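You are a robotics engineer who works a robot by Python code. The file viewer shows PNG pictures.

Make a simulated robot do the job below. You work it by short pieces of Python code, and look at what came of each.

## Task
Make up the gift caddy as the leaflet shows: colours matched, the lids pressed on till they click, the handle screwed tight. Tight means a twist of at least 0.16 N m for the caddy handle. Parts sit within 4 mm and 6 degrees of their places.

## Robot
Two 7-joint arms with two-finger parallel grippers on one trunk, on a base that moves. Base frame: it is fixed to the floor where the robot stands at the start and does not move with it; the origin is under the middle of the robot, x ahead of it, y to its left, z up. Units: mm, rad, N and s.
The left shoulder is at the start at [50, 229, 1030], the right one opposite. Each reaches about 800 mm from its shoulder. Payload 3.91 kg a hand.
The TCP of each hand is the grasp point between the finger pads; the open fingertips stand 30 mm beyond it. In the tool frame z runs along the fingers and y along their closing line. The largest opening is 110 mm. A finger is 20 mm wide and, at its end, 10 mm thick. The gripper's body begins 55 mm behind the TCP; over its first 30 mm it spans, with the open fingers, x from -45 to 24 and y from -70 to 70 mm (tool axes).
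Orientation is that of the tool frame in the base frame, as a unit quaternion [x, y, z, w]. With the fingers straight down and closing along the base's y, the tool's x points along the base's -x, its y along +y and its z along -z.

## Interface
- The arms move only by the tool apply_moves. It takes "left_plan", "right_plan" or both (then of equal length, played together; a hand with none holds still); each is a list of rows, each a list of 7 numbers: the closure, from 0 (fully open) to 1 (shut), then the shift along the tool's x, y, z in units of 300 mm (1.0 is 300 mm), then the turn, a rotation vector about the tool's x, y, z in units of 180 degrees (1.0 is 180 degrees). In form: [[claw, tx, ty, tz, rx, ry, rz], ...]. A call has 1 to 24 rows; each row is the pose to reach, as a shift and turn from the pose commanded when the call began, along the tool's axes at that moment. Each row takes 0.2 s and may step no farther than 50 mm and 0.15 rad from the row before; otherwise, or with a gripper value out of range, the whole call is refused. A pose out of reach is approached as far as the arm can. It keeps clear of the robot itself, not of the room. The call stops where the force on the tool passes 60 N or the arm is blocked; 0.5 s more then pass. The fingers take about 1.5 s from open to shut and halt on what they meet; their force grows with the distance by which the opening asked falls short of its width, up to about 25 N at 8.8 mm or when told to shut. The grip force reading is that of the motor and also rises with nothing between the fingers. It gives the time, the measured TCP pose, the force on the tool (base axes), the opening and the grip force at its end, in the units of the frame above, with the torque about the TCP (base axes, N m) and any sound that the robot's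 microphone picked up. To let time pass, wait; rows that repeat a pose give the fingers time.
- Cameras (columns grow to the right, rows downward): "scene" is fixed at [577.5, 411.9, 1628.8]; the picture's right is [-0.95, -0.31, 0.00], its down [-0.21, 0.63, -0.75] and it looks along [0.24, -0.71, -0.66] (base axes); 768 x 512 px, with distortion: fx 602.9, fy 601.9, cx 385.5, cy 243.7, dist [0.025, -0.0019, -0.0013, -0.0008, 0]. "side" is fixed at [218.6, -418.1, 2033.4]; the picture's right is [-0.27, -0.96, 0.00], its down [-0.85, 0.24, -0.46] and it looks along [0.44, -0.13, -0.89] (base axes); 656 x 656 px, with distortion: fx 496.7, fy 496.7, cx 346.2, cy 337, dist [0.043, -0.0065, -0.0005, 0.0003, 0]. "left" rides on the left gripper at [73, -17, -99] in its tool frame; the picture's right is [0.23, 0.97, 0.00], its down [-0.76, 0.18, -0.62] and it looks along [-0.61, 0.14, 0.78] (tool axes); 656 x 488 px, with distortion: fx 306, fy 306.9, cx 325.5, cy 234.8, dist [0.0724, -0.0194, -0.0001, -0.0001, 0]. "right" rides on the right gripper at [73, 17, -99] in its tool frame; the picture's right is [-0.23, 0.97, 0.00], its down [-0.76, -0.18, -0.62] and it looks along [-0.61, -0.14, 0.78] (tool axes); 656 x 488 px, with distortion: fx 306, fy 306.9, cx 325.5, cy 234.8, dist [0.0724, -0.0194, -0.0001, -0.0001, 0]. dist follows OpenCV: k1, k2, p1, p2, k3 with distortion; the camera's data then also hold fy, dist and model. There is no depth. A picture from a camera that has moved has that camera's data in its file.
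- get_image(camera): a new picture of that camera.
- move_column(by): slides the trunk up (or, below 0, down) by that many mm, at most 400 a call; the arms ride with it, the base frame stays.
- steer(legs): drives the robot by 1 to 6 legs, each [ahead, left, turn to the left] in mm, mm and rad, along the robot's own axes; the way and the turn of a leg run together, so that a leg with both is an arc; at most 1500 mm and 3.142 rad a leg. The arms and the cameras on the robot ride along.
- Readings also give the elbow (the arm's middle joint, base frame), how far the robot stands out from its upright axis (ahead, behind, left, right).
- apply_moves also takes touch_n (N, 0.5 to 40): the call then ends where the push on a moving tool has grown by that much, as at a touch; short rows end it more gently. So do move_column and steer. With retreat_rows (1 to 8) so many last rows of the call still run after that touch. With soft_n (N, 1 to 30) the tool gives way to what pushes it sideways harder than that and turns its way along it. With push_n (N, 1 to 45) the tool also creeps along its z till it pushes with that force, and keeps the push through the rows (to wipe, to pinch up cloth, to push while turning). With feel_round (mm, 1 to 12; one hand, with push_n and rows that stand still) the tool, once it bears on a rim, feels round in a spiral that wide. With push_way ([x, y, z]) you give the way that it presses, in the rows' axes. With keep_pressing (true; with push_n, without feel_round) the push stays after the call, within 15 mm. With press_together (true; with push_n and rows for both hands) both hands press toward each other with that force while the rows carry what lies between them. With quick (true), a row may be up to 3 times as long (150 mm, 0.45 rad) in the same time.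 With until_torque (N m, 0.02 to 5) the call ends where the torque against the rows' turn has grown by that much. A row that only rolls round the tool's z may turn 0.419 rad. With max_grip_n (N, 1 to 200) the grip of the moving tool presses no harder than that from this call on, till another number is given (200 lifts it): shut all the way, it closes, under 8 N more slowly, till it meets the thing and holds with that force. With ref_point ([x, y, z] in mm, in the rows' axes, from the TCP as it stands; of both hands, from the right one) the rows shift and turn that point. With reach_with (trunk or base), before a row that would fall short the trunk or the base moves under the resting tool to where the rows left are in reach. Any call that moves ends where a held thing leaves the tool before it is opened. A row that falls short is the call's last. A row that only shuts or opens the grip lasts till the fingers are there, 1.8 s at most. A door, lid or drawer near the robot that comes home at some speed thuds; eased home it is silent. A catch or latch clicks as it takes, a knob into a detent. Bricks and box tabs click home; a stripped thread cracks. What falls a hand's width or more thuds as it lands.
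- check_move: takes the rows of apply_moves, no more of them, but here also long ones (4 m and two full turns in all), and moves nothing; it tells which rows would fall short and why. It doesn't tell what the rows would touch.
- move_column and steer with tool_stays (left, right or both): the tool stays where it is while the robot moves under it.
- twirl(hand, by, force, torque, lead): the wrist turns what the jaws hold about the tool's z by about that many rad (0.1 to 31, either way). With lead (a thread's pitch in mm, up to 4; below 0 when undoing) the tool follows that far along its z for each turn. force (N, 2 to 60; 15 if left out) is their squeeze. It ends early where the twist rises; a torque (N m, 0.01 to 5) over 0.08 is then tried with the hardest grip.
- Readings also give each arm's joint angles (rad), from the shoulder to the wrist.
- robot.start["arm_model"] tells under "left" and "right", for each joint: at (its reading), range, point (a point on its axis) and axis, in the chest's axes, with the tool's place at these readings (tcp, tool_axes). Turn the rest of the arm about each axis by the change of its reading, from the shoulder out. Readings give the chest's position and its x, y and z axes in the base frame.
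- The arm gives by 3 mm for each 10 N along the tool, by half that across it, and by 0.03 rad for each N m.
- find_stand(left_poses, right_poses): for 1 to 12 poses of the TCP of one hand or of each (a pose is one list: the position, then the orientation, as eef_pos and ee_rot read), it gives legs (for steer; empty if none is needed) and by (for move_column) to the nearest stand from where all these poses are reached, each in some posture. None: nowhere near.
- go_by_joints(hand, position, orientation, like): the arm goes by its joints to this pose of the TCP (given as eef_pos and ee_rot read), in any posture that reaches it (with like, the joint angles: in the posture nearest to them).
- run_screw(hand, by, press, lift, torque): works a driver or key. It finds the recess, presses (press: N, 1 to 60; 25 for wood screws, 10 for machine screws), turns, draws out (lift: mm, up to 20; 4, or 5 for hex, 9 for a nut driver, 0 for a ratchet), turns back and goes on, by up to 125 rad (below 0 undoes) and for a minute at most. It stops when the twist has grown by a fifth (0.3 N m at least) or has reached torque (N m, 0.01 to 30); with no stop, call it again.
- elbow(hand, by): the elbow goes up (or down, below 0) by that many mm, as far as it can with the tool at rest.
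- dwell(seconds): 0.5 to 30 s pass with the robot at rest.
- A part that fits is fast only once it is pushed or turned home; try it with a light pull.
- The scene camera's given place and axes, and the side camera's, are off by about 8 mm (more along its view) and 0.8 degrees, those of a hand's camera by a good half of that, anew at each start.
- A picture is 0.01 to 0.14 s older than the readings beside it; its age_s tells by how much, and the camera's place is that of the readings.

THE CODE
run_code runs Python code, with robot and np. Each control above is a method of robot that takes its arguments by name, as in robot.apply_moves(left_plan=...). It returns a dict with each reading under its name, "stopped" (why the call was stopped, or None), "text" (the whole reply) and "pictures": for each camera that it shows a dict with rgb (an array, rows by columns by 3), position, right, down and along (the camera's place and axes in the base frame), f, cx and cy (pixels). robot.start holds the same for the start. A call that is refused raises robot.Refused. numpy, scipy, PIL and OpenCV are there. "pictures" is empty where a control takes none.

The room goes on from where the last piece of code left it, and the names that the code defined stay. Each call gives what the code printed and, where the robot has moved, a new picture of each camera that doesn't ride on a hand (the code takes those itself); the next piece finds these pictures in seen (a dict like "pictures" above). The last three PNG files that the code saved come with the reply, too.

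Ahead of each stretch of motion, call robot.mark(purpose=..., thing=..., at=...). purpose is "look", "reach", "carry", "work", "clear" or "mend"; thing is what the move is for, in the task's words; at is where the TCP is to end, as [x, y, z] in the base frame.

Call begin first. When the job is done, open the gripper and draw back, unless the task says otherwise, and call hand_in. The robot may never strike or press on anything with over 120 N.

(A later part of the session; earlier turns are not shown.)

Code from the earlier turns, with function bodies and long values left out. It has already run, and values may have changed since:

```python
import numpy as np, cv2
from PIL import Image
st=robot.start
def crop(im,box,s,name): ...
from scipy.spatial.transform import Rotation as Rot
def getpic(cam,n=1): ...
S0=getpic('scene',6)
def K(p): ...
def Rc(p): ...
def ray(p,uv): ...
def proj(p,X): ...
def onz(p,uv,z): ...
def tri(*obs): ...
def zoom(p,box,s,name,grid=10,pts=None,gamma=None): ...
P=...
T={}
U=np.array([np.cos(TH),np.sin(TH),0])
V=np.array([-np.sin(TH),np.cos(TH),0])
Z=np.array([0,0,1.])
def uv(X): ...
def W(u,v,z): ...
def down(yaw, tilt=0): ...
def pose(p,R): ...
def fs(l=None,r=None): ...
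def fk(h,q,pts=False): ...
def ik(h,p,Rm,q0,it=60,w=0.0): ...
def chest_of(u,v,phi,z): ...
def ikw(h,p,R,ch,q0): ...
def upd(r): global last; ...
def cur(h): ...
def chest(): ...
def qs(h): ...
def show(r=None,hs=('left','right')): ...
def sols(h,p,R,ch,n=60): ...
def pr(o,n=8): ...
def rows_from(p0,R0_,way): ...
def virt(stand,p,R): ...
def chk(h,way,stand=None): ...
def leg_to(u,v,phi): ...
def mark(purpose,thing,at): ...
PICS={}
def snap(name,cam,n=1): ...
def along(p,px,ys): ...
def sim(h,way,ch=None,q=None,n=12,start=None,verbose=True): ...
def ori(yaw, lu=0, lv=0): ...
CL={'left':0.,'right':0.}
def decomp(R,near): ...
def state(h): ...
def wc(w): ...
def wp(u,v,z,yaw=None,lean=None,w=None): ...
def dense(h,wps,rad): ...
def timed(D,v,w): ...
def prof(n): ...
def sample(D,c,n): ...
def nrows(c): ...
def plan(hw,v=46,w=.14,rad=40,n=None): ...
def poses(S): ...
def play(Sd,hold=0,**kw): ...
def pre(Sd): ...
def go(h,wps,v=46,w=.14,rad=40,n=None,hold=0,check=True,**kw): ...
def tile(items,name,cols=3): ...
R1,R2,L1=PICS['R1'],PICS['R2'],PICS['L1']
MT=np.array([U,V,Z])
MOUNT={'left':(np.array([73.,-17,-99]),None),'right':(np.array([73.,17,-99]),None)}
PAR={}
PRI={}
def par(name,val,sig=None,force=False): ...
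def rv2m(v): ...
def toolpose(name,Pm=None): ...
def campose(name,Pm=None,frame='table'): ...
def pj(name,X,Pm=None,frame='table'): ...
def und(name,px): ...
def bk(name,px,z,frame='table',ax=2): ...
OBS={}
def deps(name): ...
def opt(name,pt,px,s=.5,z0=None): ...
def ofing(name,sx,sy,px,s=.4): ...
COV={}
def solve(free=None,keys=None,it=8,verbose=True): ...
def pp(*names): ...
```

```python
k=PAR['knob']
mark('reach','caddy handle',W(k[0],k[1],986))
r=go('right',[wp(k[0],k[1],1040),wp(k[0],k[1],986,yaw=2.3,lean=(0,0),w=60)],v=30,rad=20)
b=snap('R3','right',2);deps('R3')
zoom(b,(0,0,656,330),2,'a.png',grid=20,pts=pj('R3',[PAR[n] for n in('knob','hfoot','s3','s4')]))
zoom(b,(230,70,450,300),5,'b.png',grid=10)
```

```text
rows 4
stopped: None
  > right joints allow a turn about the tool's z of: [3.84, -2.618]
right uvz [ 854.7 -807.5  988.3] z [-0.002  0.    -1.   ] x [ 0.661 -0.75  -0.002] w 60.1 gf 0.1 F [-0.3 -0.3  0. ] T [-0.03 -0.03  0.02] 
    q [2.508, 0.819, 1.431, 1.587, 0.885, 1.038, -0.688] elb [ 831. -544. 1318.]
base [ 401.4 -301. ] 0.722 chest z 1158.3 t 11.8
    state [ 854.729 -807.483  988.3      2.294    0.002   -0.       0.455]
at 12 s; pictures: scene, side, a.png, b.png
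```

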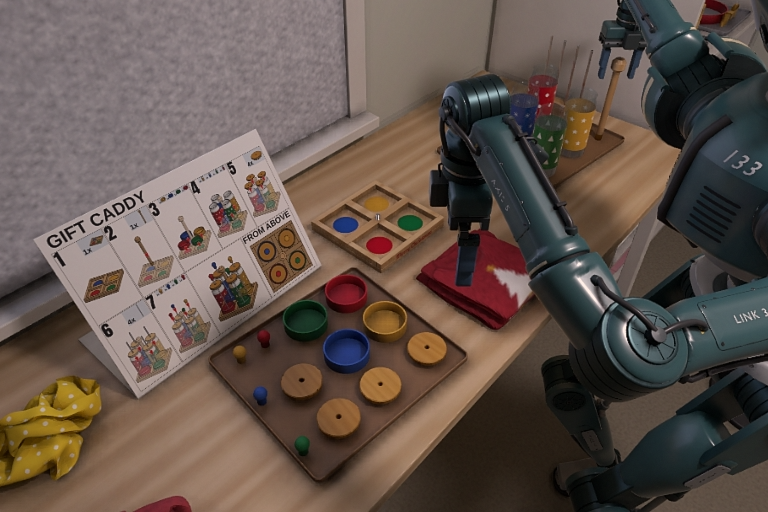

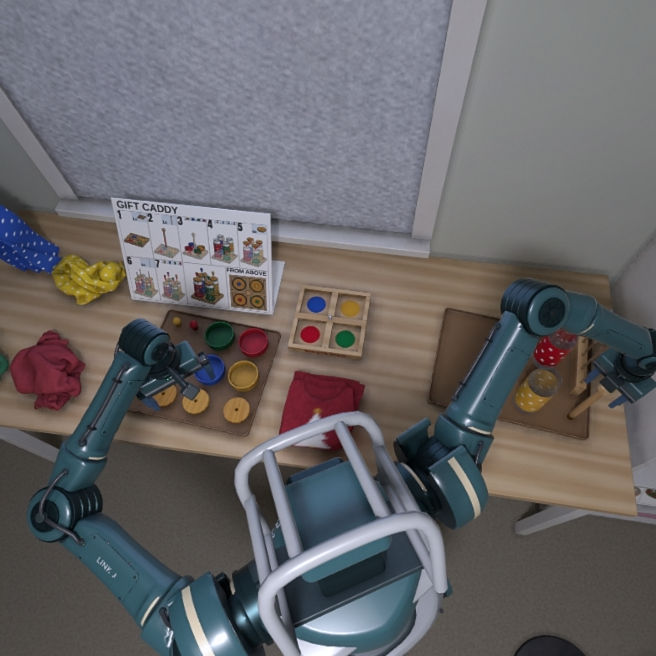

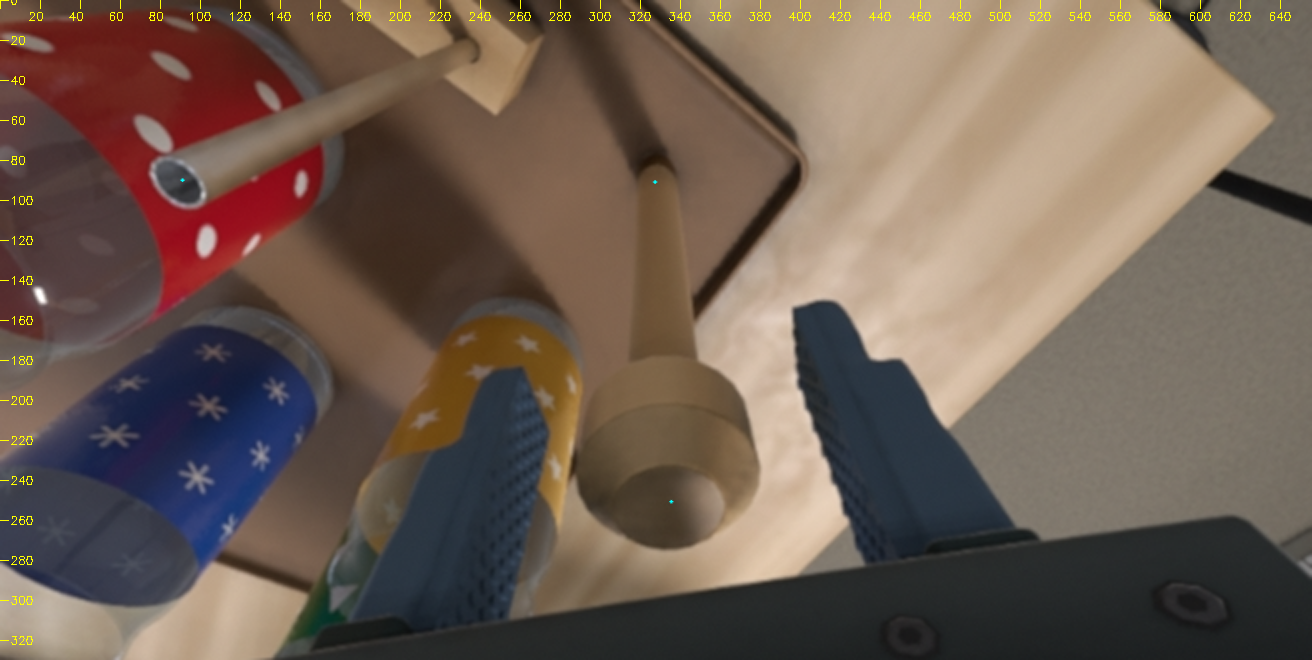

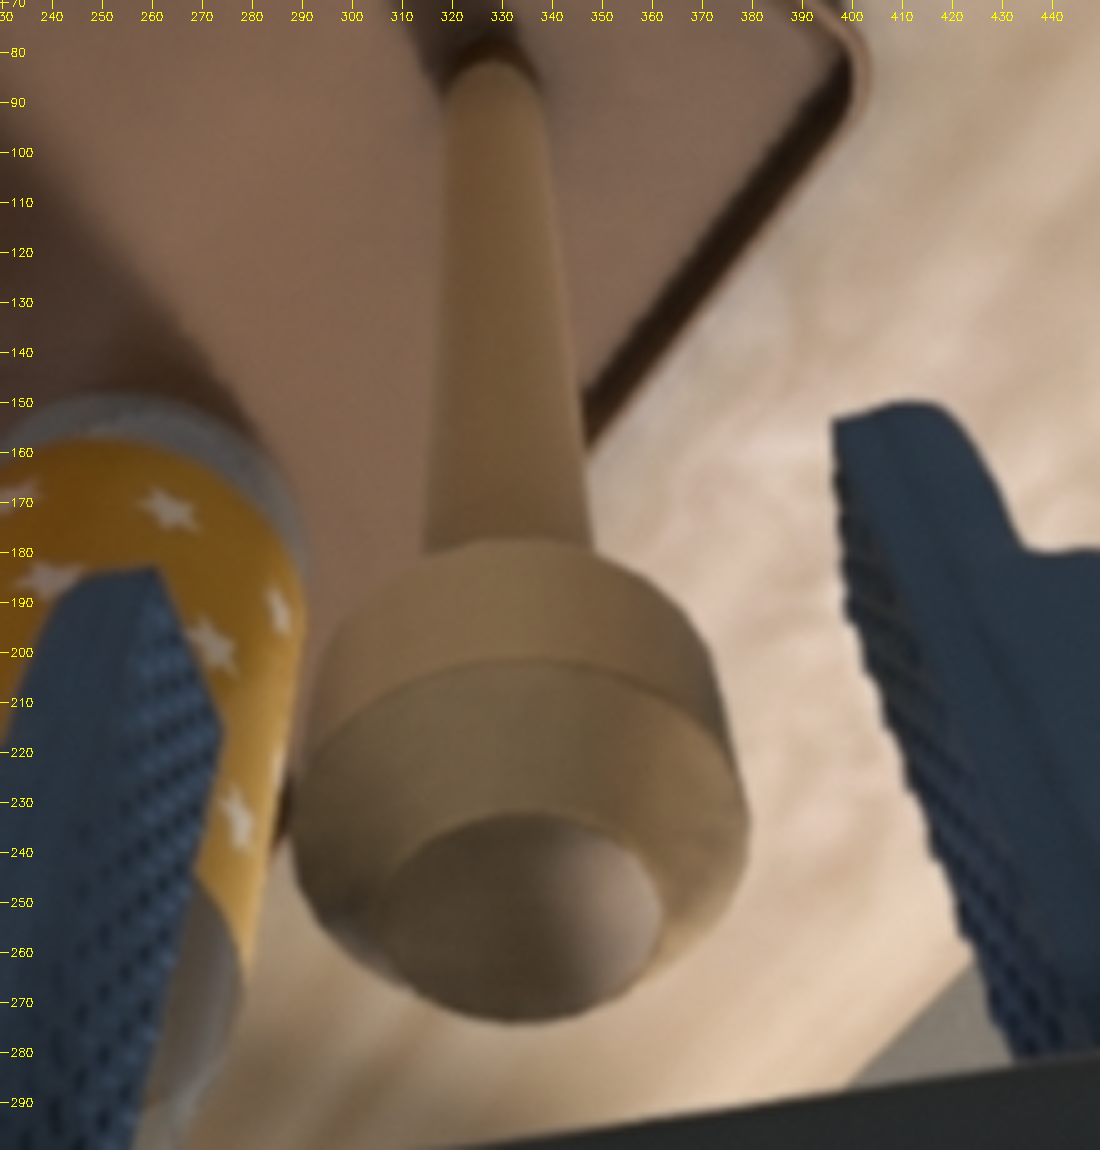

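```python
from scipy.ndimage import map_coordinates,gaussian_filter1d
EDG={}
def edges(name,q,nrm,search,minc,chan=None,pol=0):
    p=PICS[name]
    if 'F' not in p: p['F']=p['rgb'].astype(np.float32)
    im=p['F'];ts=np.arange(-search-1.5,search+1.51,.25)
    xy=q[:,None,:]+ts[None,:,None]*nrm[:,None,:]
    tg=np.c_[-nrm[:,1],nrm[:,0]]
    pr_=np.mean([np.stack([map_coordinates(im[...,c],[xy[...,1]+k*tg[:,None,1],xy[...,0]+k*tg[:,None,0]],order=1,mode='nearest') for c in range(3)],-1) for k in(-.8,0,.8)],0)
    g=gaussian_filter1d(pr_,2.2,axis=1,order=1)*4
    if chan is None: m=np.linalg.norm(g,axis=2)
    else:
        m=g@(np.array(chan,float)/np.linalg.norm(chan));m=np.abs(m) if pol==0 else m*pol
    mm=m.copy();mm[:,np.abs(ts)>search]=-1e9
    i=mm.argmax(1);a=np.arange(len(q));l,c_,r_=m[a,i-1],m[a,i],m[a,i+1]
    ok=(c_>minc)&(c_>=l)&(c_>=r_)&(q[:,0]>3)&(q[:,1]>3)&(q[:,0]<im.shape[1]-4)&(q[:,1]<im.shape[0]-4)
    t=ts[i]+.25*.5*(l-r_)/np.minimum(l-2*c_+r_,-1e-6)
    return q+t[:,None]*nrm,ok
def ocurve(name,key,dn,fn,search=2.5,minc=3,frame='table',s=.35,chan=None,pol=0,keep=None,neff=10,bias=0):
    X=fn(PAR);q=pj(name,X,None,frame);t=np.gradient(q,axis=0);t/=np.linalg.norm(t,axis=1)[:,None]+1e-9;nrm=np.c_[t[:,1],-t[:,0]]
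    e,ok=edges(name,q,nrm,search,minc,chan,pol)
    if keep is not None: ok&=keep(q)
    if ok.sum()<3: OBS.pop((name,key),None);EDG.pop((name,key),None);return 0
    e,nrm=e[ok],nrm[ok];EDG[(name,key)]=(e,fn,frame);sc_=s*np.sqrt(max(1,ok.sum()/neff))**.5
    d=(deps(name) if frame=='table' else ['cam_'+PICS[name]['cam']])+list(dn)
    if bias:
        bn='b_%s_%s'%(name,key);par(bn,0,bias,True);d=d+[bn]
        OBS[(name,key)]=(d,lambda Pm:(((pj(name,fn(Pm)[ok],Pm,frame)-e)*nrm).sum(1)+Pm[bn])/sc_)
    else: OBS[(name,key)]=(d,lambda Pm:((pj(name,fn(Pm)[ok],Pm,frame)-e)*nrm).sum(1)/sc_)
    return int(ok.sum())
def circ(c,r,th): return np.asarray(c)+r*np.c_[np.cos(th),np.sin(th),0*th]
def arc(name,c,kind,frame='table',n=36):
    # kind: 'all','near','far' or (a0,a1) in degrees from the direction toward the camera
    o=campose(name,None,frame)[0];a=np.arctan2(o[1]-c[1],o[0]-c[0])
    lo,hi={'all':(0,350),'near':(-75,75),'far':(105,255)}.get(kind,kind) if isinstance(kind,str) else kind
    return a+np.radians(np.linspace(lo,hi,max(5,int(n*(hi-lo)/360)+1)))
def ocirc(name,key,dn,cr,kind='all',frame='table',n=36,**kw):
    th=arc(name,cr(PAR)[0],kind,frame,n)
    return ocurve(name,key,dn,lambda Pm:circ(*cr(Pm),th),frame=frame,**kw)
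def osil(name,key,dn,abr,t0=0,t1=1,n=12,frame='table',sides=(1,-1),**kw):
    o=campose(name,None,frame)[0];ts=np.linspace(t0,t1,n)[:,None];k=0
    for sg in sides:
        def fn(Pm,sg=sg):
            a,b,r=abr(Pm);a=np.asarray(a);ax=(b-a)/np.linalg.norm(b-a);w=o-a;w=w-ax*(w@ax);d=np.linalg.norm(w);w=w/d
            return a+(b-a)*ts+r*(w*r/d+sg*np.cross(ax,w)*np.sqrt(1-(r/d)**2))
        k+=ocurve(name,key+('+' if sg>0 else '-'),dn,fn,frame=frame,**kw)
    return k
def osph(name,key,dn,cr,frame='table',n=24,**kw):
    o=campose(name,None,frame)[0];th=np.linspace(0,2*np.pi,n,endpoint=False)
    def fn(Pm):
        c,r=cr(Pm);w=o-c;d=np.linalg.norm(w);w=w/d;e1=np.cross(w,[0,0,1.]);e1/=np.linalg.norm(e1);e2=np.cross(w,e1)
        return c+w*r*r/d+r*np.sqrt(1-(r/d)**2)*(np.cos(th)[:,None]*e1+np.sin(th)[:,None]*e2)
    return ocurve(name,key,dn,fn,frame=frame,**kw)
def view(name,box,s,fname=None,gamma=.8,pts=None):
    p=PICS[name];x0,y0=max(0,int(box[0])),max(0,int(box[1]));c=zoom(p,box,s,None,grid=10 if s>=3.5 else 20,gamma=gamma,pts=pts)
    f=lambda q:(((q-[x0,y0]+.5)*s-.5)*16).astype(int)
    for (nm,key),(e,fn,fr) in EDG.items():
        if nm!=name: continue
        for a in f(pj(name,fn(PAR),None,fr)): cv2.circle(c,tuple(int(x) for x in a),16,(0,255,255),-1,cv2.LINE_AA,4)
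        for a in f(e): cv2.circle(c,tuple(int(x) for x in a),14,(255,0,255),-1,cv2.LINE_AA,4)
    if fname: Image.fromarray(c).save(fname)
    return c
def mosaic(ims,name,cols=2):
    H=max(i.shape[0] for i in ims);Wd=max(i.shape[1] for i in ims);out=np.zeros((-(-len(ims)//cols)*H,cols*Wd,3),np.uint8)
    for k,i in enumerate(ims): out[k//cols*H:k//cols*H+i.shape[0],k%cols*Wd:k%cols*Wd+i.shape[1]]=i
    Image.fromarray(out).save(name)
opt('R3','knob',(334.2,253.3),.8);opt('R3','s4',(89.7,90.3),.5)
for (sx,sy),px in zip([(1,-1),(-1,-1),(1,1)],[(260.6,182.9),(274.5,216.2),(396,153.5)]): ofing('R3',sx,sy,px)
opt('R2','blk1',(273,63.3),.7,z0=820);opt('R3','blk1',(248.3,57.8),.7);opt('R1','blk1',(58.5,19),1.)
opt('R2','tcorner',(572,66.3),.8,z0=778);opt('R3','tcorner',(637.5,58.8),.8)
solve();pp('knob','blk1','tcorner')
# handle shape: r_top, r_knob, dz1, dz2, r_rod, length
par('hs',[10,17,8,22,8,217],[3,3,3,5,3,10])
def dz(c,d): return c+np.array([0,0,d])
for it in range(3):
    sr=4 if it==0 else 2
    for nm in('R2','R3'):
        ocirc(nm,'k0',['knob','hs'],lambda Pm:(Pm['knob'],Pm['hs'][0]),'all' if nm=='R3' else (-110,110),search=sr,minc=2)
        ocirc(nm,'k1',['knob','hs'],lambda Pm:(dz(Pm['knob'],-Pm['hs'][2]),Pm['hs'][1]),(-130,130),search=sr,minc=1.5)
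        ocirc(nm,'k2',['knob','hs'],lambda Pm:(dz(Pm['knob'],-Pm['hs'][3]),Pm['hs'][1]),(-70,70),search=sr+1,minc=1.5)
        osil(nm,'rod',['knob','hs'],lambda Pm:(Pm['knob'],dz(Pm['knob'],-Pm['hs'][5]),Pm['hs'][4]),.35,.85,search=sr,minc=1.5)
    solve()
pp('knob','hs','cam_right','fing','pose_R2','pose_R3')
mosaic([view('R2',(280,70,400,290),5),view('R3',(270,70,400,290),5)],'a.png')
t,Rm=toolpose('R3');print('knob in tool',Rm.T@(PAR['knob']-t),Rm.T@(dz(PAR['knob'],-217)-t),PICS['R3']['alt'],t)
```

```text
rms 0.32 worst [(('R1', 'f', 1, -1), np.float64(1.2)), (('R3', 'f', 1, 1), np.float64(0.9)), (('D0', 'knob'), np.float64(0.9)), (('R1', 'f', -1, -1), np.float64(0.9)), (('R2', 'f', -1, -1), np.float64(0.9)), (('R3', 'f', 1, -1), np.float64(0.7))]
knob [ 855.31 -808.09 1004.18] +- [0.65 0.93 1.54]
blk1 [ 920.42 -807.98  832.78] +- [0.53 0.69 2.2 ]
tcorner [ 626.57 -948.52  770.3 ] +- [6.46 2.1  8.16]
rms 0.97 worst [(('R2', 'k2'), np.float64(5.1)), (('R2', 'rod+'), np.float64(3.9)), (('R3', 'rod+'), np.float64(3.7)), (('R3', 'k2'), np.float64(3.6)), (('R2', 'k1'), np.float64(2.9)), (('R3', 'k1'), np.float64(2.6))]
rms 0.69 worst [(('R3', 'rod+'), np.float64(3.2)), (('R2', 'k2'), np.float64(2.7)), (('R3', 'k2'), np.float64(2.5)), (('R2', 'k1'), np.float64(1.7)), (('R3', 'k0'), np.float64(1.6)), (('R2', 'knob'), np.float64(1.6))]
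rms 0.64 worst [(('R3', 'rod+'), np.float64(2.9)), (('R2', 'k2'), np.float64(2.8)), (('R2', 'k1'), np.float64(1.7)), (('R3', 'k0'), np.float64(1.6)), (('R2', 'knob'), np.float64(1.6)), (('R3', 'k1'), np.float64(1.3))]
knob [ 855.88 -808.79 1006.38] +- [0.5  0.68 1.17]
hs [  9.71  16.5    7.88  23.99   7.28 217.26] +- [ 0.09  0.15  0.12  0.28  0.08 10.  ]
cam_right [-3.    0.3   4.13 -0.27 -3.36 -0.96] +- [0.18 0.44 0.65 2.54 1.16 1.11]
fing [ 9.63  0.78 30.02] +- [0.07 0.17 0.39]
pose_R2 [ 0.33  0.13  0.07 -0.5   1.05  0.07] +- [0.33 0.34 0.43 0.9  0.84 0.95]
pose_R3 [-0.23 -0.08 -0.05  0.38 -0.96 -0.11] +- [0.32 0.34 0.42 0.9  0.82 0.95]
knob in tool [  1.35372631   0.53609748 -18.28291674] [  1.6023814    0.42877937 198.71691426] (array([ 854.72855889, -807.48333767,  988.3       ]), array([ 856.47383066, -807.18868666,  987.98491663])) [ 855.36652582 -807.41553525  988.09553088]
at 12 s; pictures: a.png
```

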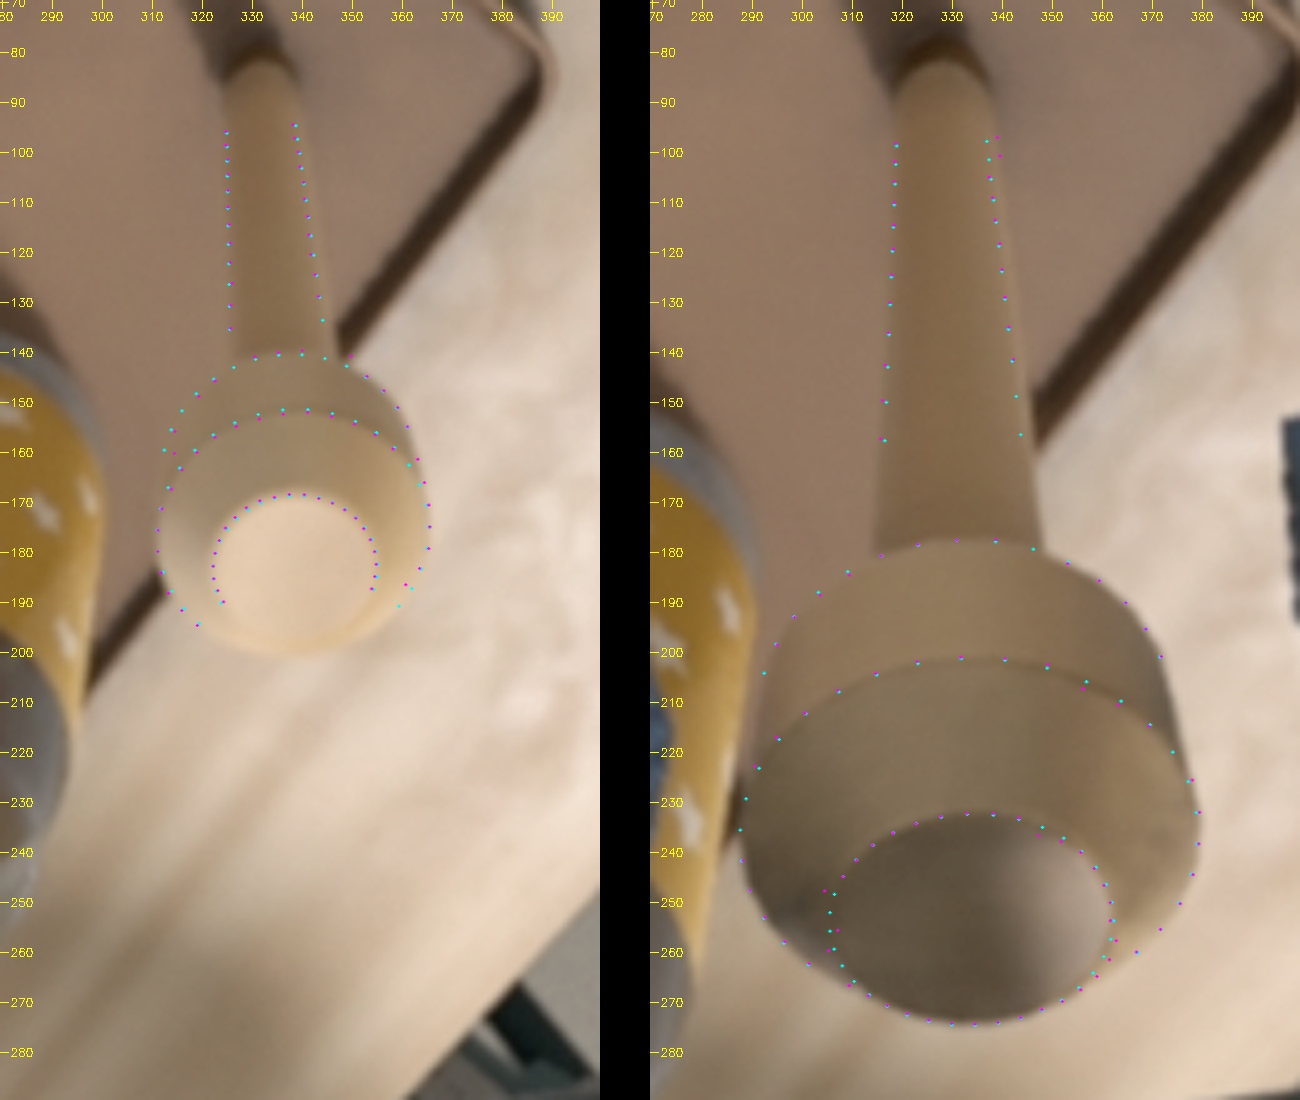

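```python
def drop(*ks):
    for k in ks: OBS.pop(k,None);EDG.pop(k,None)
drop(('R2','rod+'),('R3','rod+'),('R2','k2'))
from scipy import ndimage as ndi
def blob(name,px,rad=9):
    im=PICS[name]['rgb'].astype(float);x,y=int(round(px[0])),int(round(px[1]))
    x0,y0=max(0,x-rad),max(0,y-rad);c=im[y0:y+rad+1,x0:x+rad+1].min(2)
    lo=np.percentile(c,30);sm=c[max(0,y-y0-2):y-y0+3,max(0,x-x0-2):x-x0+3];hi=sm.max()
    lab,n=ndi.label(c>lo+.3*(hi-lo));iy,ix=np.unravel_index(sm.argmax(),sm.shape);l=lab[max(0,y-y0-2)+iy,max(0,x-x0-2)+ix]
    m=ndi.binary_dilation(lab==l);w=np.clip(c-lo-.15*(hi-lo),0,None)*m;yy,xx=np.indices(c.shape)
    return np.array([(w*xx).sum()/w.sum()+x0,(w*yy).sum()/w.sum()+y0])
def oncyl(name,px,c,r):
    o,M=campose(name);d=(und(name,px)@M)[0];a=d[:2]@d[:2];w=o[:2]-c[:2];b=w@d[:2];q=b*b-a*(w@w-r*r)
    return o+d*(-b-np.sqrt(max(q,0)))/a
dots={'gr':{'R1':[(116.3,100),(87,105.5),(83.5,118),(115.3,116),(140,117.5),(112.5,137),(135,138.5),(149.3,139.6),(124,161)],
 'R2':[(125.5,39.5),(163,46),(190,56),(162.5,70.5),(186,80.5),(199,88),(174.7,108)],'R3':[(85.5,32.5),(134,48),(76,66.5),(150.5,91.5),(103,120),(126,122)],'S0':[(546.5,94.7)]},
 'gb':{'R1':[(206.5,146),(225.5,138),(211,159.3),(229.5,154),(231.7,175)],'R2':[(158,154.5),(131,164.3),(159.5,174),(181,170.7),(130.5,182),(158.5,199),(177,194)],'R3':[(106,176),(64.5,191.5),(104.3,202.7),(138,194.5),(57,217.3),(98,238.3),(130.3,227)],'S0':[(515.5,113.7),(527,114.7),(519.2,126.3),(509,123),(511.8,136.2),(522.5,137.5),(530,125.5)]},
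 'gy':{'R1':[(194.5,17.5),(214,29.5),(194.3,38),(211,50),(201,73)],'R2':[(257,150),(280.5,152),(264.3,161),(273.5,179),(246,177),(288.5,172.5)],'R3':[(233,169),(263.5,171.5),(213,209),(277,233.5)],'S0':[(571.5,118.5),(583.3,120),(574.3,131.2),(585.3,130.7),(577.3,142.8),(566,141)]},
 'gg':{'R1':[(277.3,76.7),(300.5,83.5),(286.7,84.7),(269.7,91.5),(296.3,99)],'S0':[(539,135.7),(550.5,138.5),(541.8,149.7),(553.8,150),(534.5,158.7),(545.5,161.7)]}}
solve()
for g,dd in dots.items():
    L_=[]
    for nm,l in dd.items():
        for px in l:
            b=blob(nm,px,5 if nm=='S0' else 13);X=oncyl(nm,b,PAR[g],34);L_.append((nm,b,X))
            print(g,nm,np.round(b-px,1),'az',round(np.degrees(np.arctan2(*(X-PAR[g])[[1,0]]))),'z',round(X[2]))
    dots[g]['L']=L_
```

```text
rms 0.52 worst [(('R2', 'knob'), np.float64(1.8)), (('R2', 'k1'), np.float64(1.7)), (('R3', 'k0'), np.float64(1.6)), (('R3', 'knob'), np.float64(1.3)), (('R3', 'k1'), np.float64(1.3)), (('D0', 'knob'), np.float64(1.2))]
gr R1 [ 0.2 -0. ] az -170 z 827
gr R1 [-0.1  0. ] az -139 z 853
gr R1 [-0.1 -0.2] az -170 z 891
gr R1 [ 0.1 -0.2] az 166 z 860
gr R1 [ 0.2 -0.1] az 141 z 829
gr R1 [-0.3 -0.1] az 142 z 893
gr R1 [-0.2 -0.3] az 118 z 860
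gr R1 [-0.  0.] az 92 z 826
gr R1 [0.  0.1] az 92 z 891
gr R2 [ 0.2 -0. ] az -82 z 893
gr R2 [ 0.2 -0.2] az -106 z 862
gr R2 [0.2 0.1] az -130 z 829
gr R2 [0.2 0.1] az -130 z 893
gr R2 [-0.1 -0. ] az -154 z 860
gr R2 [-0.4  0.2] az 179 z 822
gr R2 [0. 0.] az 179 z 887
gr R3 [-0.3 -0.3] az -107 z 863
gr R3 [2.6 4.5] az -135 z 831
gr R3 [1.5 1.5] az -132 z 895
gr R3 [-0.4  0. ] az 179 z 826
gr R3 [-0.3  0.2] az 179 z 891
gr R3 [-0.6  0.2] az 147 z 851
gr S0 [0.2 0.1] az 145 z 897
gb R1 [-0.2 -0.3] az -145 z 857
gb R1 [-1.3 -0.1] az -169 z 828
gb R1 [0.  0.1] az -171 z 891
gb R1 [-0.7  0. ] az 167 z 861
gb R1 [0.2 0.4] az 141 z 893
gb R2 [-0.2 -0.2] az -82 z 830
gb R2 [-0.6 -0.2] az -57 z 860
gb R2 [-0.4 -0.1] az -106 z 862
gb R2 [ 0.1 -0.1] az -131 z 829
gb R2 [-0.4 -0.2] az -83 z 893
gb R2 [-0.3  0.5] az -131 z 893
gb R2 [-0.3  0.5] az -155 z 860
gb R3 [-0.1 -0.3] az -83 z 831
gb R3 [-1.2 -0.1] az -57 z 862
gb R3 [-0.2  0.2] az -108 z 863
gb R3 [0.3 0.9] az -132 z 831
gb R3 [-0.8  0.1] az -83 z 895
gb R3 [0.2 0. ] az -132 z 895
gb R3 [-0.4  0.2] az -156 z 862
gb S0 [0.1 0.2] az 98 z 898
gb S0 [-0.2  0.4] az 145 z 898
gb S0 [0.  0.1] az 122 z 867
gb S0 [0.1 0.1] az 75 z 867
gb S0 [-0. -0.] az 98 z 836
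gb S0 [0.  0.1] az 144 z 835
gb S0 [ 0.1 -0.1] az 174 z 865
gy R1 [-0.6 -0.2] az 161 z 862
gy R1 [0.1 0.2] az 137 z 830
gy R1 [-0.1 -0.3] az 137 z 894
gy R1 [-0.5  0.5] az 113 z 862
gy R1 [-0.3  0.3] az 88 z 891
gy R2 [-0.7 -0.2] az -39 z 825
gy R2 [0.2 0. ] az -88 z 828
gy R2 [0. 0.] az -64 z 860
gy R2 [ 0.1 -0. ] az -88 z 892
gy R2 [-1.  -0.3] az -38 z 890
gy R2 [-0.1 -0.3] az -112 z 860
gy R3 [-0.8  0.1] az -39 z 828
gy R3 [0.  0.1] az -88 z 830
gy R3 [-1.4  0.2] az -38 z 892
gy R3 [4.5 2.6] az -158 z 881
gy S0 [0.  0.1] az 91 z 899
gy S0 [-0.1  0.3] az 138 z 899
gy S0 [0.1 0.3] az 114 z 867
gy S0 [0.1 0.3] az 163 z 867
gy S0 [0.  0.1] az 138 z 836
gy S0 [0.1 0.1] az 91 z 836
gg R1 [-0.1 -0.1] az -142 z 824
gg R1 [-0.1  0.1] az 170 z 826
gg R1 [-0.1 -0.1] az -166 z 858
gg R1 [-0.3  0. ] az -141 z 888
gg R1 [0.1 0.4] az 170 z 890
gg S0 [0.1 0.1] az 79 z 897
gg S0 [0.1 0.4] az 127 z 897
gg S0 [0.2 0. ] az 103 z 865
gg S0 [0.1 0.3] az 151 z 865
gg S0 [-0.   0.2] az 80 z 834
gg S0 [0.1 0.2] az 127 z 834
at 12 s; pictures: none, as the robot has not moved
```

```python
par('gs',[34.5,830,862,894],[2,10,10,10])
AZ={g:[] for g in dots}
def odot(nm,g,b,X,s=.4):
    az=np.arctan2(*(X-PAR[g])[[1,0]]);row=int(np.argmin(np.abs(PAR['gs'][1:]-X[2])));key=None
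    for kk,rw in AZ[g]:
        if rw==row and abs((PAR[kk][0]/35-az+np.pi)%(2*np.pi)-np.pi)<.25: key=kk
    if key is None: key='%s_d%d'%(g,len(AZ[g]));AZ[g].append((key,row));par(key,az*35)
    OBS[(nm,key)]=(deps(nm)+[g,'gs',key],lambda Pm:(pj(nm,[Pm[g][0]+Pm['gs'][0]*np.cos(Pm[key][0]/35),Pm[g][1]+Pm['gs'][0]*np.sin(Pm[key][0]/35),Pm['gs'][1+row]],Pm)-b)/s)
for g,dd in dots.items():
    pxs=[px for nm,l in dd.items() if nm!='L' for px in l]
    for (nm,b,X),px in zip(dd['L'],pxs):
        if np.abs(b-px).max()<1.35: odot(nm,g,b,X,.25 if nm=='S0' else .5)
solve();pp('gs','gr','gb','gy','gg','knob','hs','cam_right','cam_scene','fing','pose_R1','pose_R2','pose_R3','stud','grn','lid1','hfoot')
t,Rm=toolpose('R3');print('knob in tool',Rm.T@(PAR['knob']-t))
for n in('R1','R2','R3','L1'): print(n,(PICS[n]['alt'][0]-toolpose(n)[0]).round(1),(PICS[n]['alt'][1]-toolpose(n)[0]).round(1))
```

```text
rms 0.43 worst [(('R2', 'knob'), np.float64(1.8)), (('R2', 'k1'), np.float64(1.7)), (('R3', 'k0'), np.float64(1.6)), (('R3', 'k1'), np.float64(1.3)), (('D0', 'knob'), np.float64(1.3)), (('R3', 'knob'), np.float64(1.3))]
gs [ 35.72 833.86 865.28 896.82] +- [0.17 1.   0.95 0.89]
gr [1011.56 -747.82  917.77] +- [0.44 0.45 2.53]
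gb [ 994.54 -625.87  918.94] +- [0.47 0.53 2.52]
gy [ 879.04 -695.89  917.65] +- [0.43 0.46 2.47]
gg [ 890.09 -576.38  918.91] +- [0.47 0.63 2.5 ]
knob [ 855.47 -808.25 1005.39] +- [0.41 0.53 0.91]
hs [  9.79  16.63   7.95  24.13   7.76 216.87] +- [0.08 0.11 0.11 0.24 0.16 9.98]
cam_right [-2.45  0.25  4.31 -0.16 -0.09  0.61] +- [0.24 0.38 0.63 2.03 1.5  1.09]
cam_scene [  6.02 -10.27  -2.96   9.51  -6.26   1.03] +- [3.08 3.78 4.09 2.73 2.19 1.86]
fing [ 9.62  0.74 30.04] +- [0.07 0.16 0.39]
pose_R1 [ 0.01  0.05  0.24 -0.09 -0.15 -0.09] +- [0.41 0.41 0.41 0.93 0.94 0.91]
pose_R2 [ 0.12  0.04 -0.05  0.71  0.67  0.75] +- [0.32 0.33 0.36 0.83 0.81 0.83]
pose_R3 [-0.13 -0.05 -0.2  -0.83 -0.67 -0.69] +- [0.3  0.33 0.34 0.83 0.79 0.83]
stud [1048.7  -151.61  817.68] +- [3.31 2.71 4.21]
grn [ 996.79 -201.11  791.28] +- [1.22 1.24 1.57]
lid1 [750.02  49.09 799.79] +- [1.23 1.39 2.52]
hfoot [ 855.29 -807.63  786.43] +- [3.91 5.76 6.68]
knob in tool [  0.64023472   0.59666498 -17.43862622]
R1 [-0.2 -0.7 -0.2] [ 0.2  0.6 -0.2]
R2 [-0.7 -0.   0.4] [ 0.5 -0.  -0.3]
R3 [-0.7 -0.1  0.4] [1.  0.2 0. ]
L1 [ 0.7  0.4 -0.5] [-0.7 -0.4  0.5]
at 12 s; pictures: none, as the robot has not moved
```

```python
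def nudge(h,d,c=None,n=1,extra=[],**kw):
    c=CL[h] if c is None else c
    rows=[[c]+[float(x)*(i+1)/n/300 for x in d]+[0,0,0] for i in range(n)]+[[e]+[float(x)/300 for x in d]+[0,0,0] for e in extra]
    r=upd(robot.apply_moves(**{h+'_plan':rows},**kw));CL[h]=rows[-1][0];show(r,(h,));return r
mark('reach','caddy handle',W(855.5,-808.2,988))
r=nudge('right',[.6,.6,0],wc(48),extra=[1.0])
b=snap('R4','right',1);zoom(b,(230,70,450,300),4,'a.png',grid=10)
```

```text
stopped: None
  > right joints allow a turn about the tool's z of: [3.84, -2.618]
right uvz [ 855.2 -807.5  986.8] z [-0.002  0.    -1.   ] x [ 0.661 -0.75  -0.002] w 33.0 gf 24.7 F [-0.3 -0.8  0. ] T [ 0.04 -0.02 -0.02] 
    q [2.508, 0.82, 1.433, 1.587, 0.887, 1.035, -0.688] elb [ 831. -544. 1318.]
base [ 401.4 -301. ] 0.722 chest z 1158.3 t 13.0
at 13 s; pictures: scene, side, a.png
```

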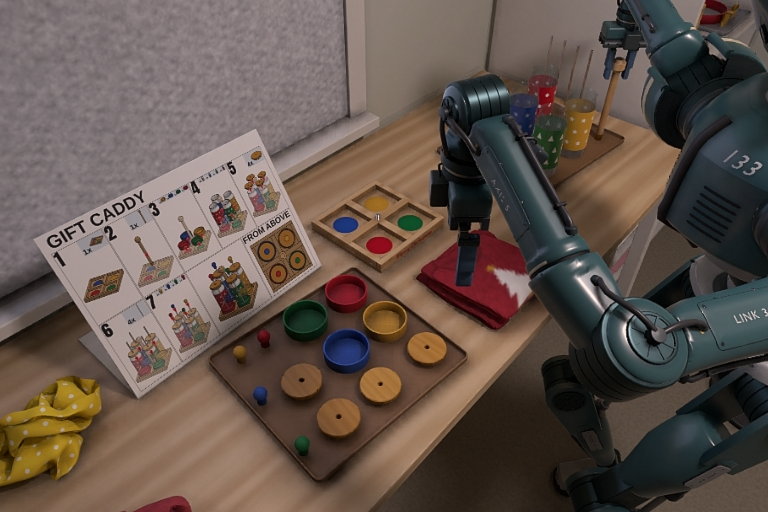

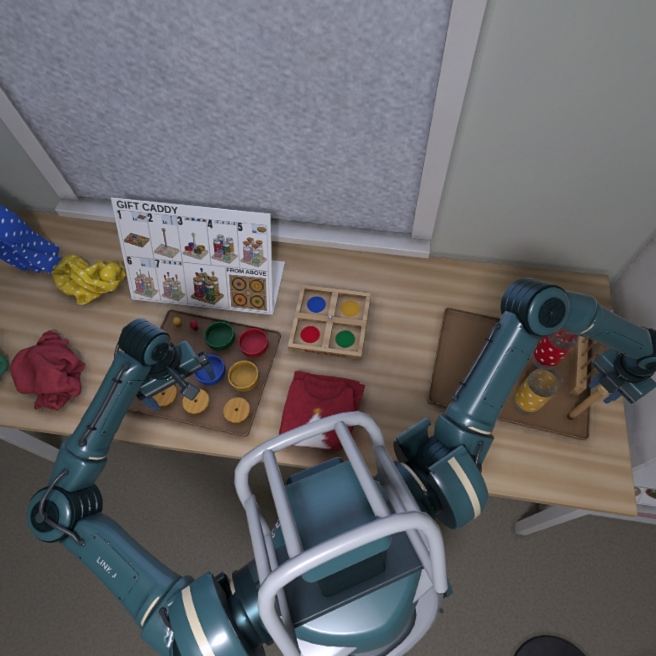

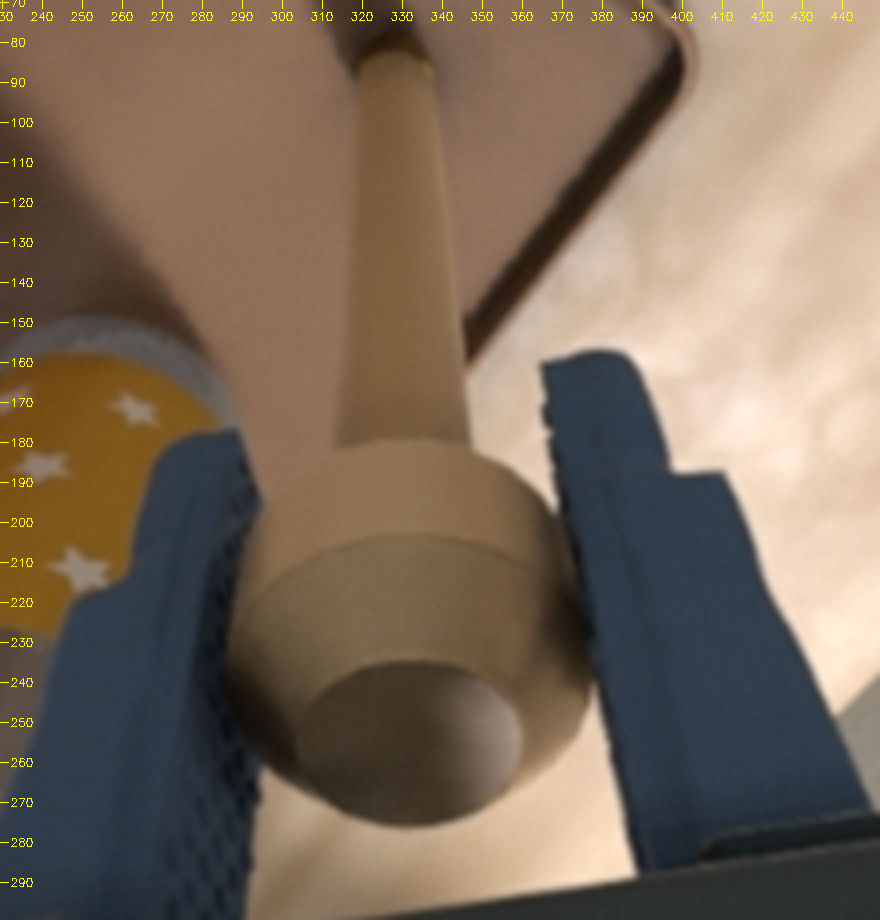

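```python
mark('carry','caddy handle',W(1049,-152,1040))
r=go('right',[wp(855,-807.5,1030,yaw=2.3),wp(850,-800,1178),wp(915,-540,1178),wp(1025,-225,1115,yaw=4.7,lean=(0,0))],rad=[15,60,100],v=48,w=.145)
b=snap('R5','right',2);deps('R5');snap('S5','scene',2);snap('D5','side',1)
zoom(b,(0,0,656,330),2,'a.png',grid=20,pts=pj('R5',[PAR[n] for n in('stud','grn','red','blue','yel')]))
```

```text
rows 20
stopped: None
  > right joints allow a turn about the tool's z of: [4.712, -1.571]
right uvz [1024.9 -227.3 1115.3] z [ 0.001 -0.003 -1.   ] x [ 0.011  1.    -0.003] w 32.9 gf 24.6 F [-0.8  0.5 -0.2] T [-0.01 -0.   -0.01] 
    q [2.26, -0.262, 2.225, 1.311, 0.806, 1.4, -1.588] elb [ 726. -233. 1344.]
base [ 401.3 -301. ] 0.722 chest z 1158.5 t 17.6
    state [1024.949 -227.337 1115.3      4.701   -0.001    0.003    1.   ]
at 18 s; pictures: scene, side, a.png
```

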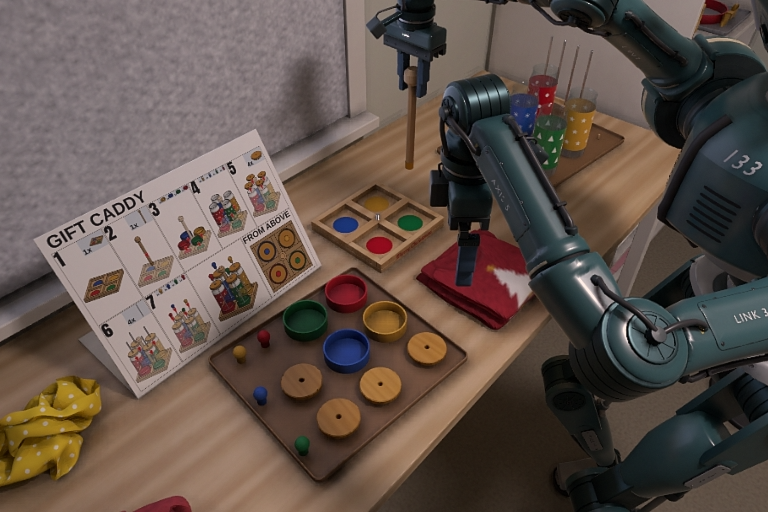

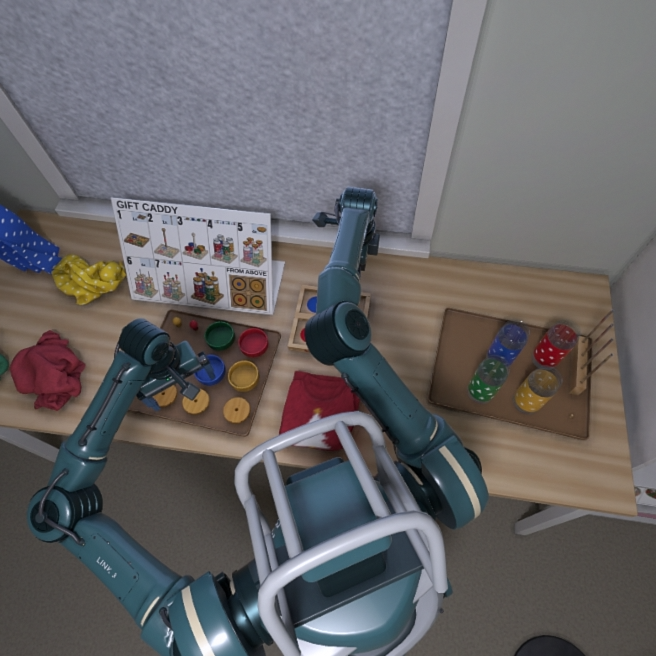

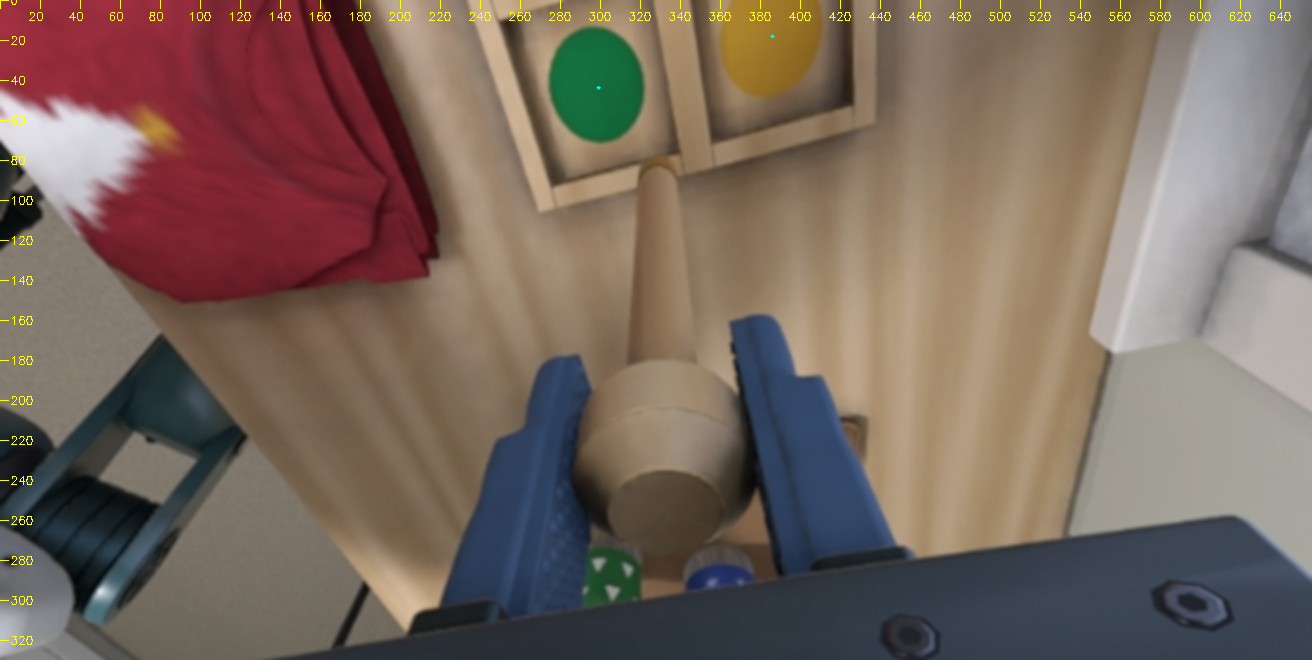

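```python
CELL={'B':(1,1),'Y':(1,-1),'R':(-1,1),'G':(-1,-1)}
par('cad',[1046.5,-151.5,791.5,-10]);par('cs',[50,27.5],[2,3])
def cell(c,Pm=None,cn='cad',z=0):
    Pm=Pm or PAR;a=Pm[cn][3]/1000;s=np.array(CELL[c] if isinstance(c,str) else c,float)*(Pm['cs'][0] if isinstance(c,str) else 1)
    return Pm[cn][:3]+np.array([np.cos(a)*s[0]-np.sin(a)*s[1],np.sin(a)*s[0]+np.cos(a)*s[1],z])
CH={'B':(-1,0,1),'Y':(1,0,-1),'R':(1,-1,0),'G':(-1,1,0)}
def ospot(nm,c,cn='cad',search=3,keep=None,kind='all'):
    return ocirc(nm,'sp'+c,[cn,'cs'],lambda Pm:(cell(c,Pm,cn),Pm['cs'][1]),kind,search=search,minc=4,chan=CH[c],bias=.3,keep=keep,s=.25)
for k in('blue','yel','red','grn'): drop(('S0',k),('D0',k),('R1',k))
for it in range(3):
    sr=4 if it==0 else 2
    for c in 'BYRG':
        ospot('S0',c,search=sr,kind=(40,320));ospot('D0',c,search=sr)
    ospot('L1','R',search=sr);ospot('L1','B',search=sr);ospot('R1','G',search=sr);ospot('R5','G',search=sr);ospot('R5','Y',search=sr)
    solve()
pp('cad','cs','stud','cam_right','cam_scene','cam_side','cam_left')
mosaic([view('S0',(320,185,440,265),6),view('R5',(240,0,440,110),4),view('L1',(0,50,110,170),4),zoom(PICS['S5'],(390,60,440,180),4,None)],'a.png')
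tile([('S5' and PICS['S5'],(395,145,425,175),16),(PICS['R5'],(313,70,343,100),16),(S0,(362,200,392,230),16)],'b.png')
```

```text
rms 0.43 worst [(('R2', 'knob'), np.float64(1.8)), (('R2', 'k1'), np.float64(1.7)), (('R3', 'k0'), np.float64(1.6)), (('D0', 'knob'), np.float64(1.4)), (('R3', 'k1'), np.float64(1.3)), (('R3', 'knob'), np.float64(1.3))]
rms 0.43 worst [(('R2', 'knob'), np.float64(1.8)), (('R2', 'k1'), np.float64(1.7)), (('R3', 'k0'), np.float64(1.6)), (('D0', 'knob'), np.float64(1.4)), (('R3', 'k1'), np.float64(1.3)), (('R3', 'knob'), np.float64(1.3))]
rms 0.43 worst [(('R2', 'knob'), np.float64(1.8)), (('R2', 'k1'), np.float64(1.7)), (('R3', 'k0'), np.float64(1.6)), (('D0', 'knob'), np.float64(1.4)), (('R3', 'k1'), np.float64(1.3)), (('R3', 'knob'), np.float64(1.3))]
cad [1046.38 -151.16  791.42   -8.49] +- [0.49 0.54 0.89 1.23]
cs [49.93 27.31] +- [0.08 0.13]
stud [1048.03 -151.39  817.6 ] +- [3.1  2.52 4.03]
cam_right [-2.63  0.39  4.17 -0.91 -1.29  1.08] +- [0.17 0.32 0.61 1.43 0.97 0.94]
cam_scene [ 6.52 -9.33 -2.35  9.11 -6.18  1.59] +- [2.09 2.51 2.26 1.83 1.49 1.09]
cam_side [ 1.39 -0.12  0.2   3.66  6.62  2.74] +- [4.54 3.47 1.67 2.49 3.21 1.1 ]
cam_left [-0.36  2.77 -0.78 -1.59 -3.58 -8.48] +- [0.33 0.42 0.58 2.22 1.86 1.12]
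at 18 s; pictures: a.png, b.png
```

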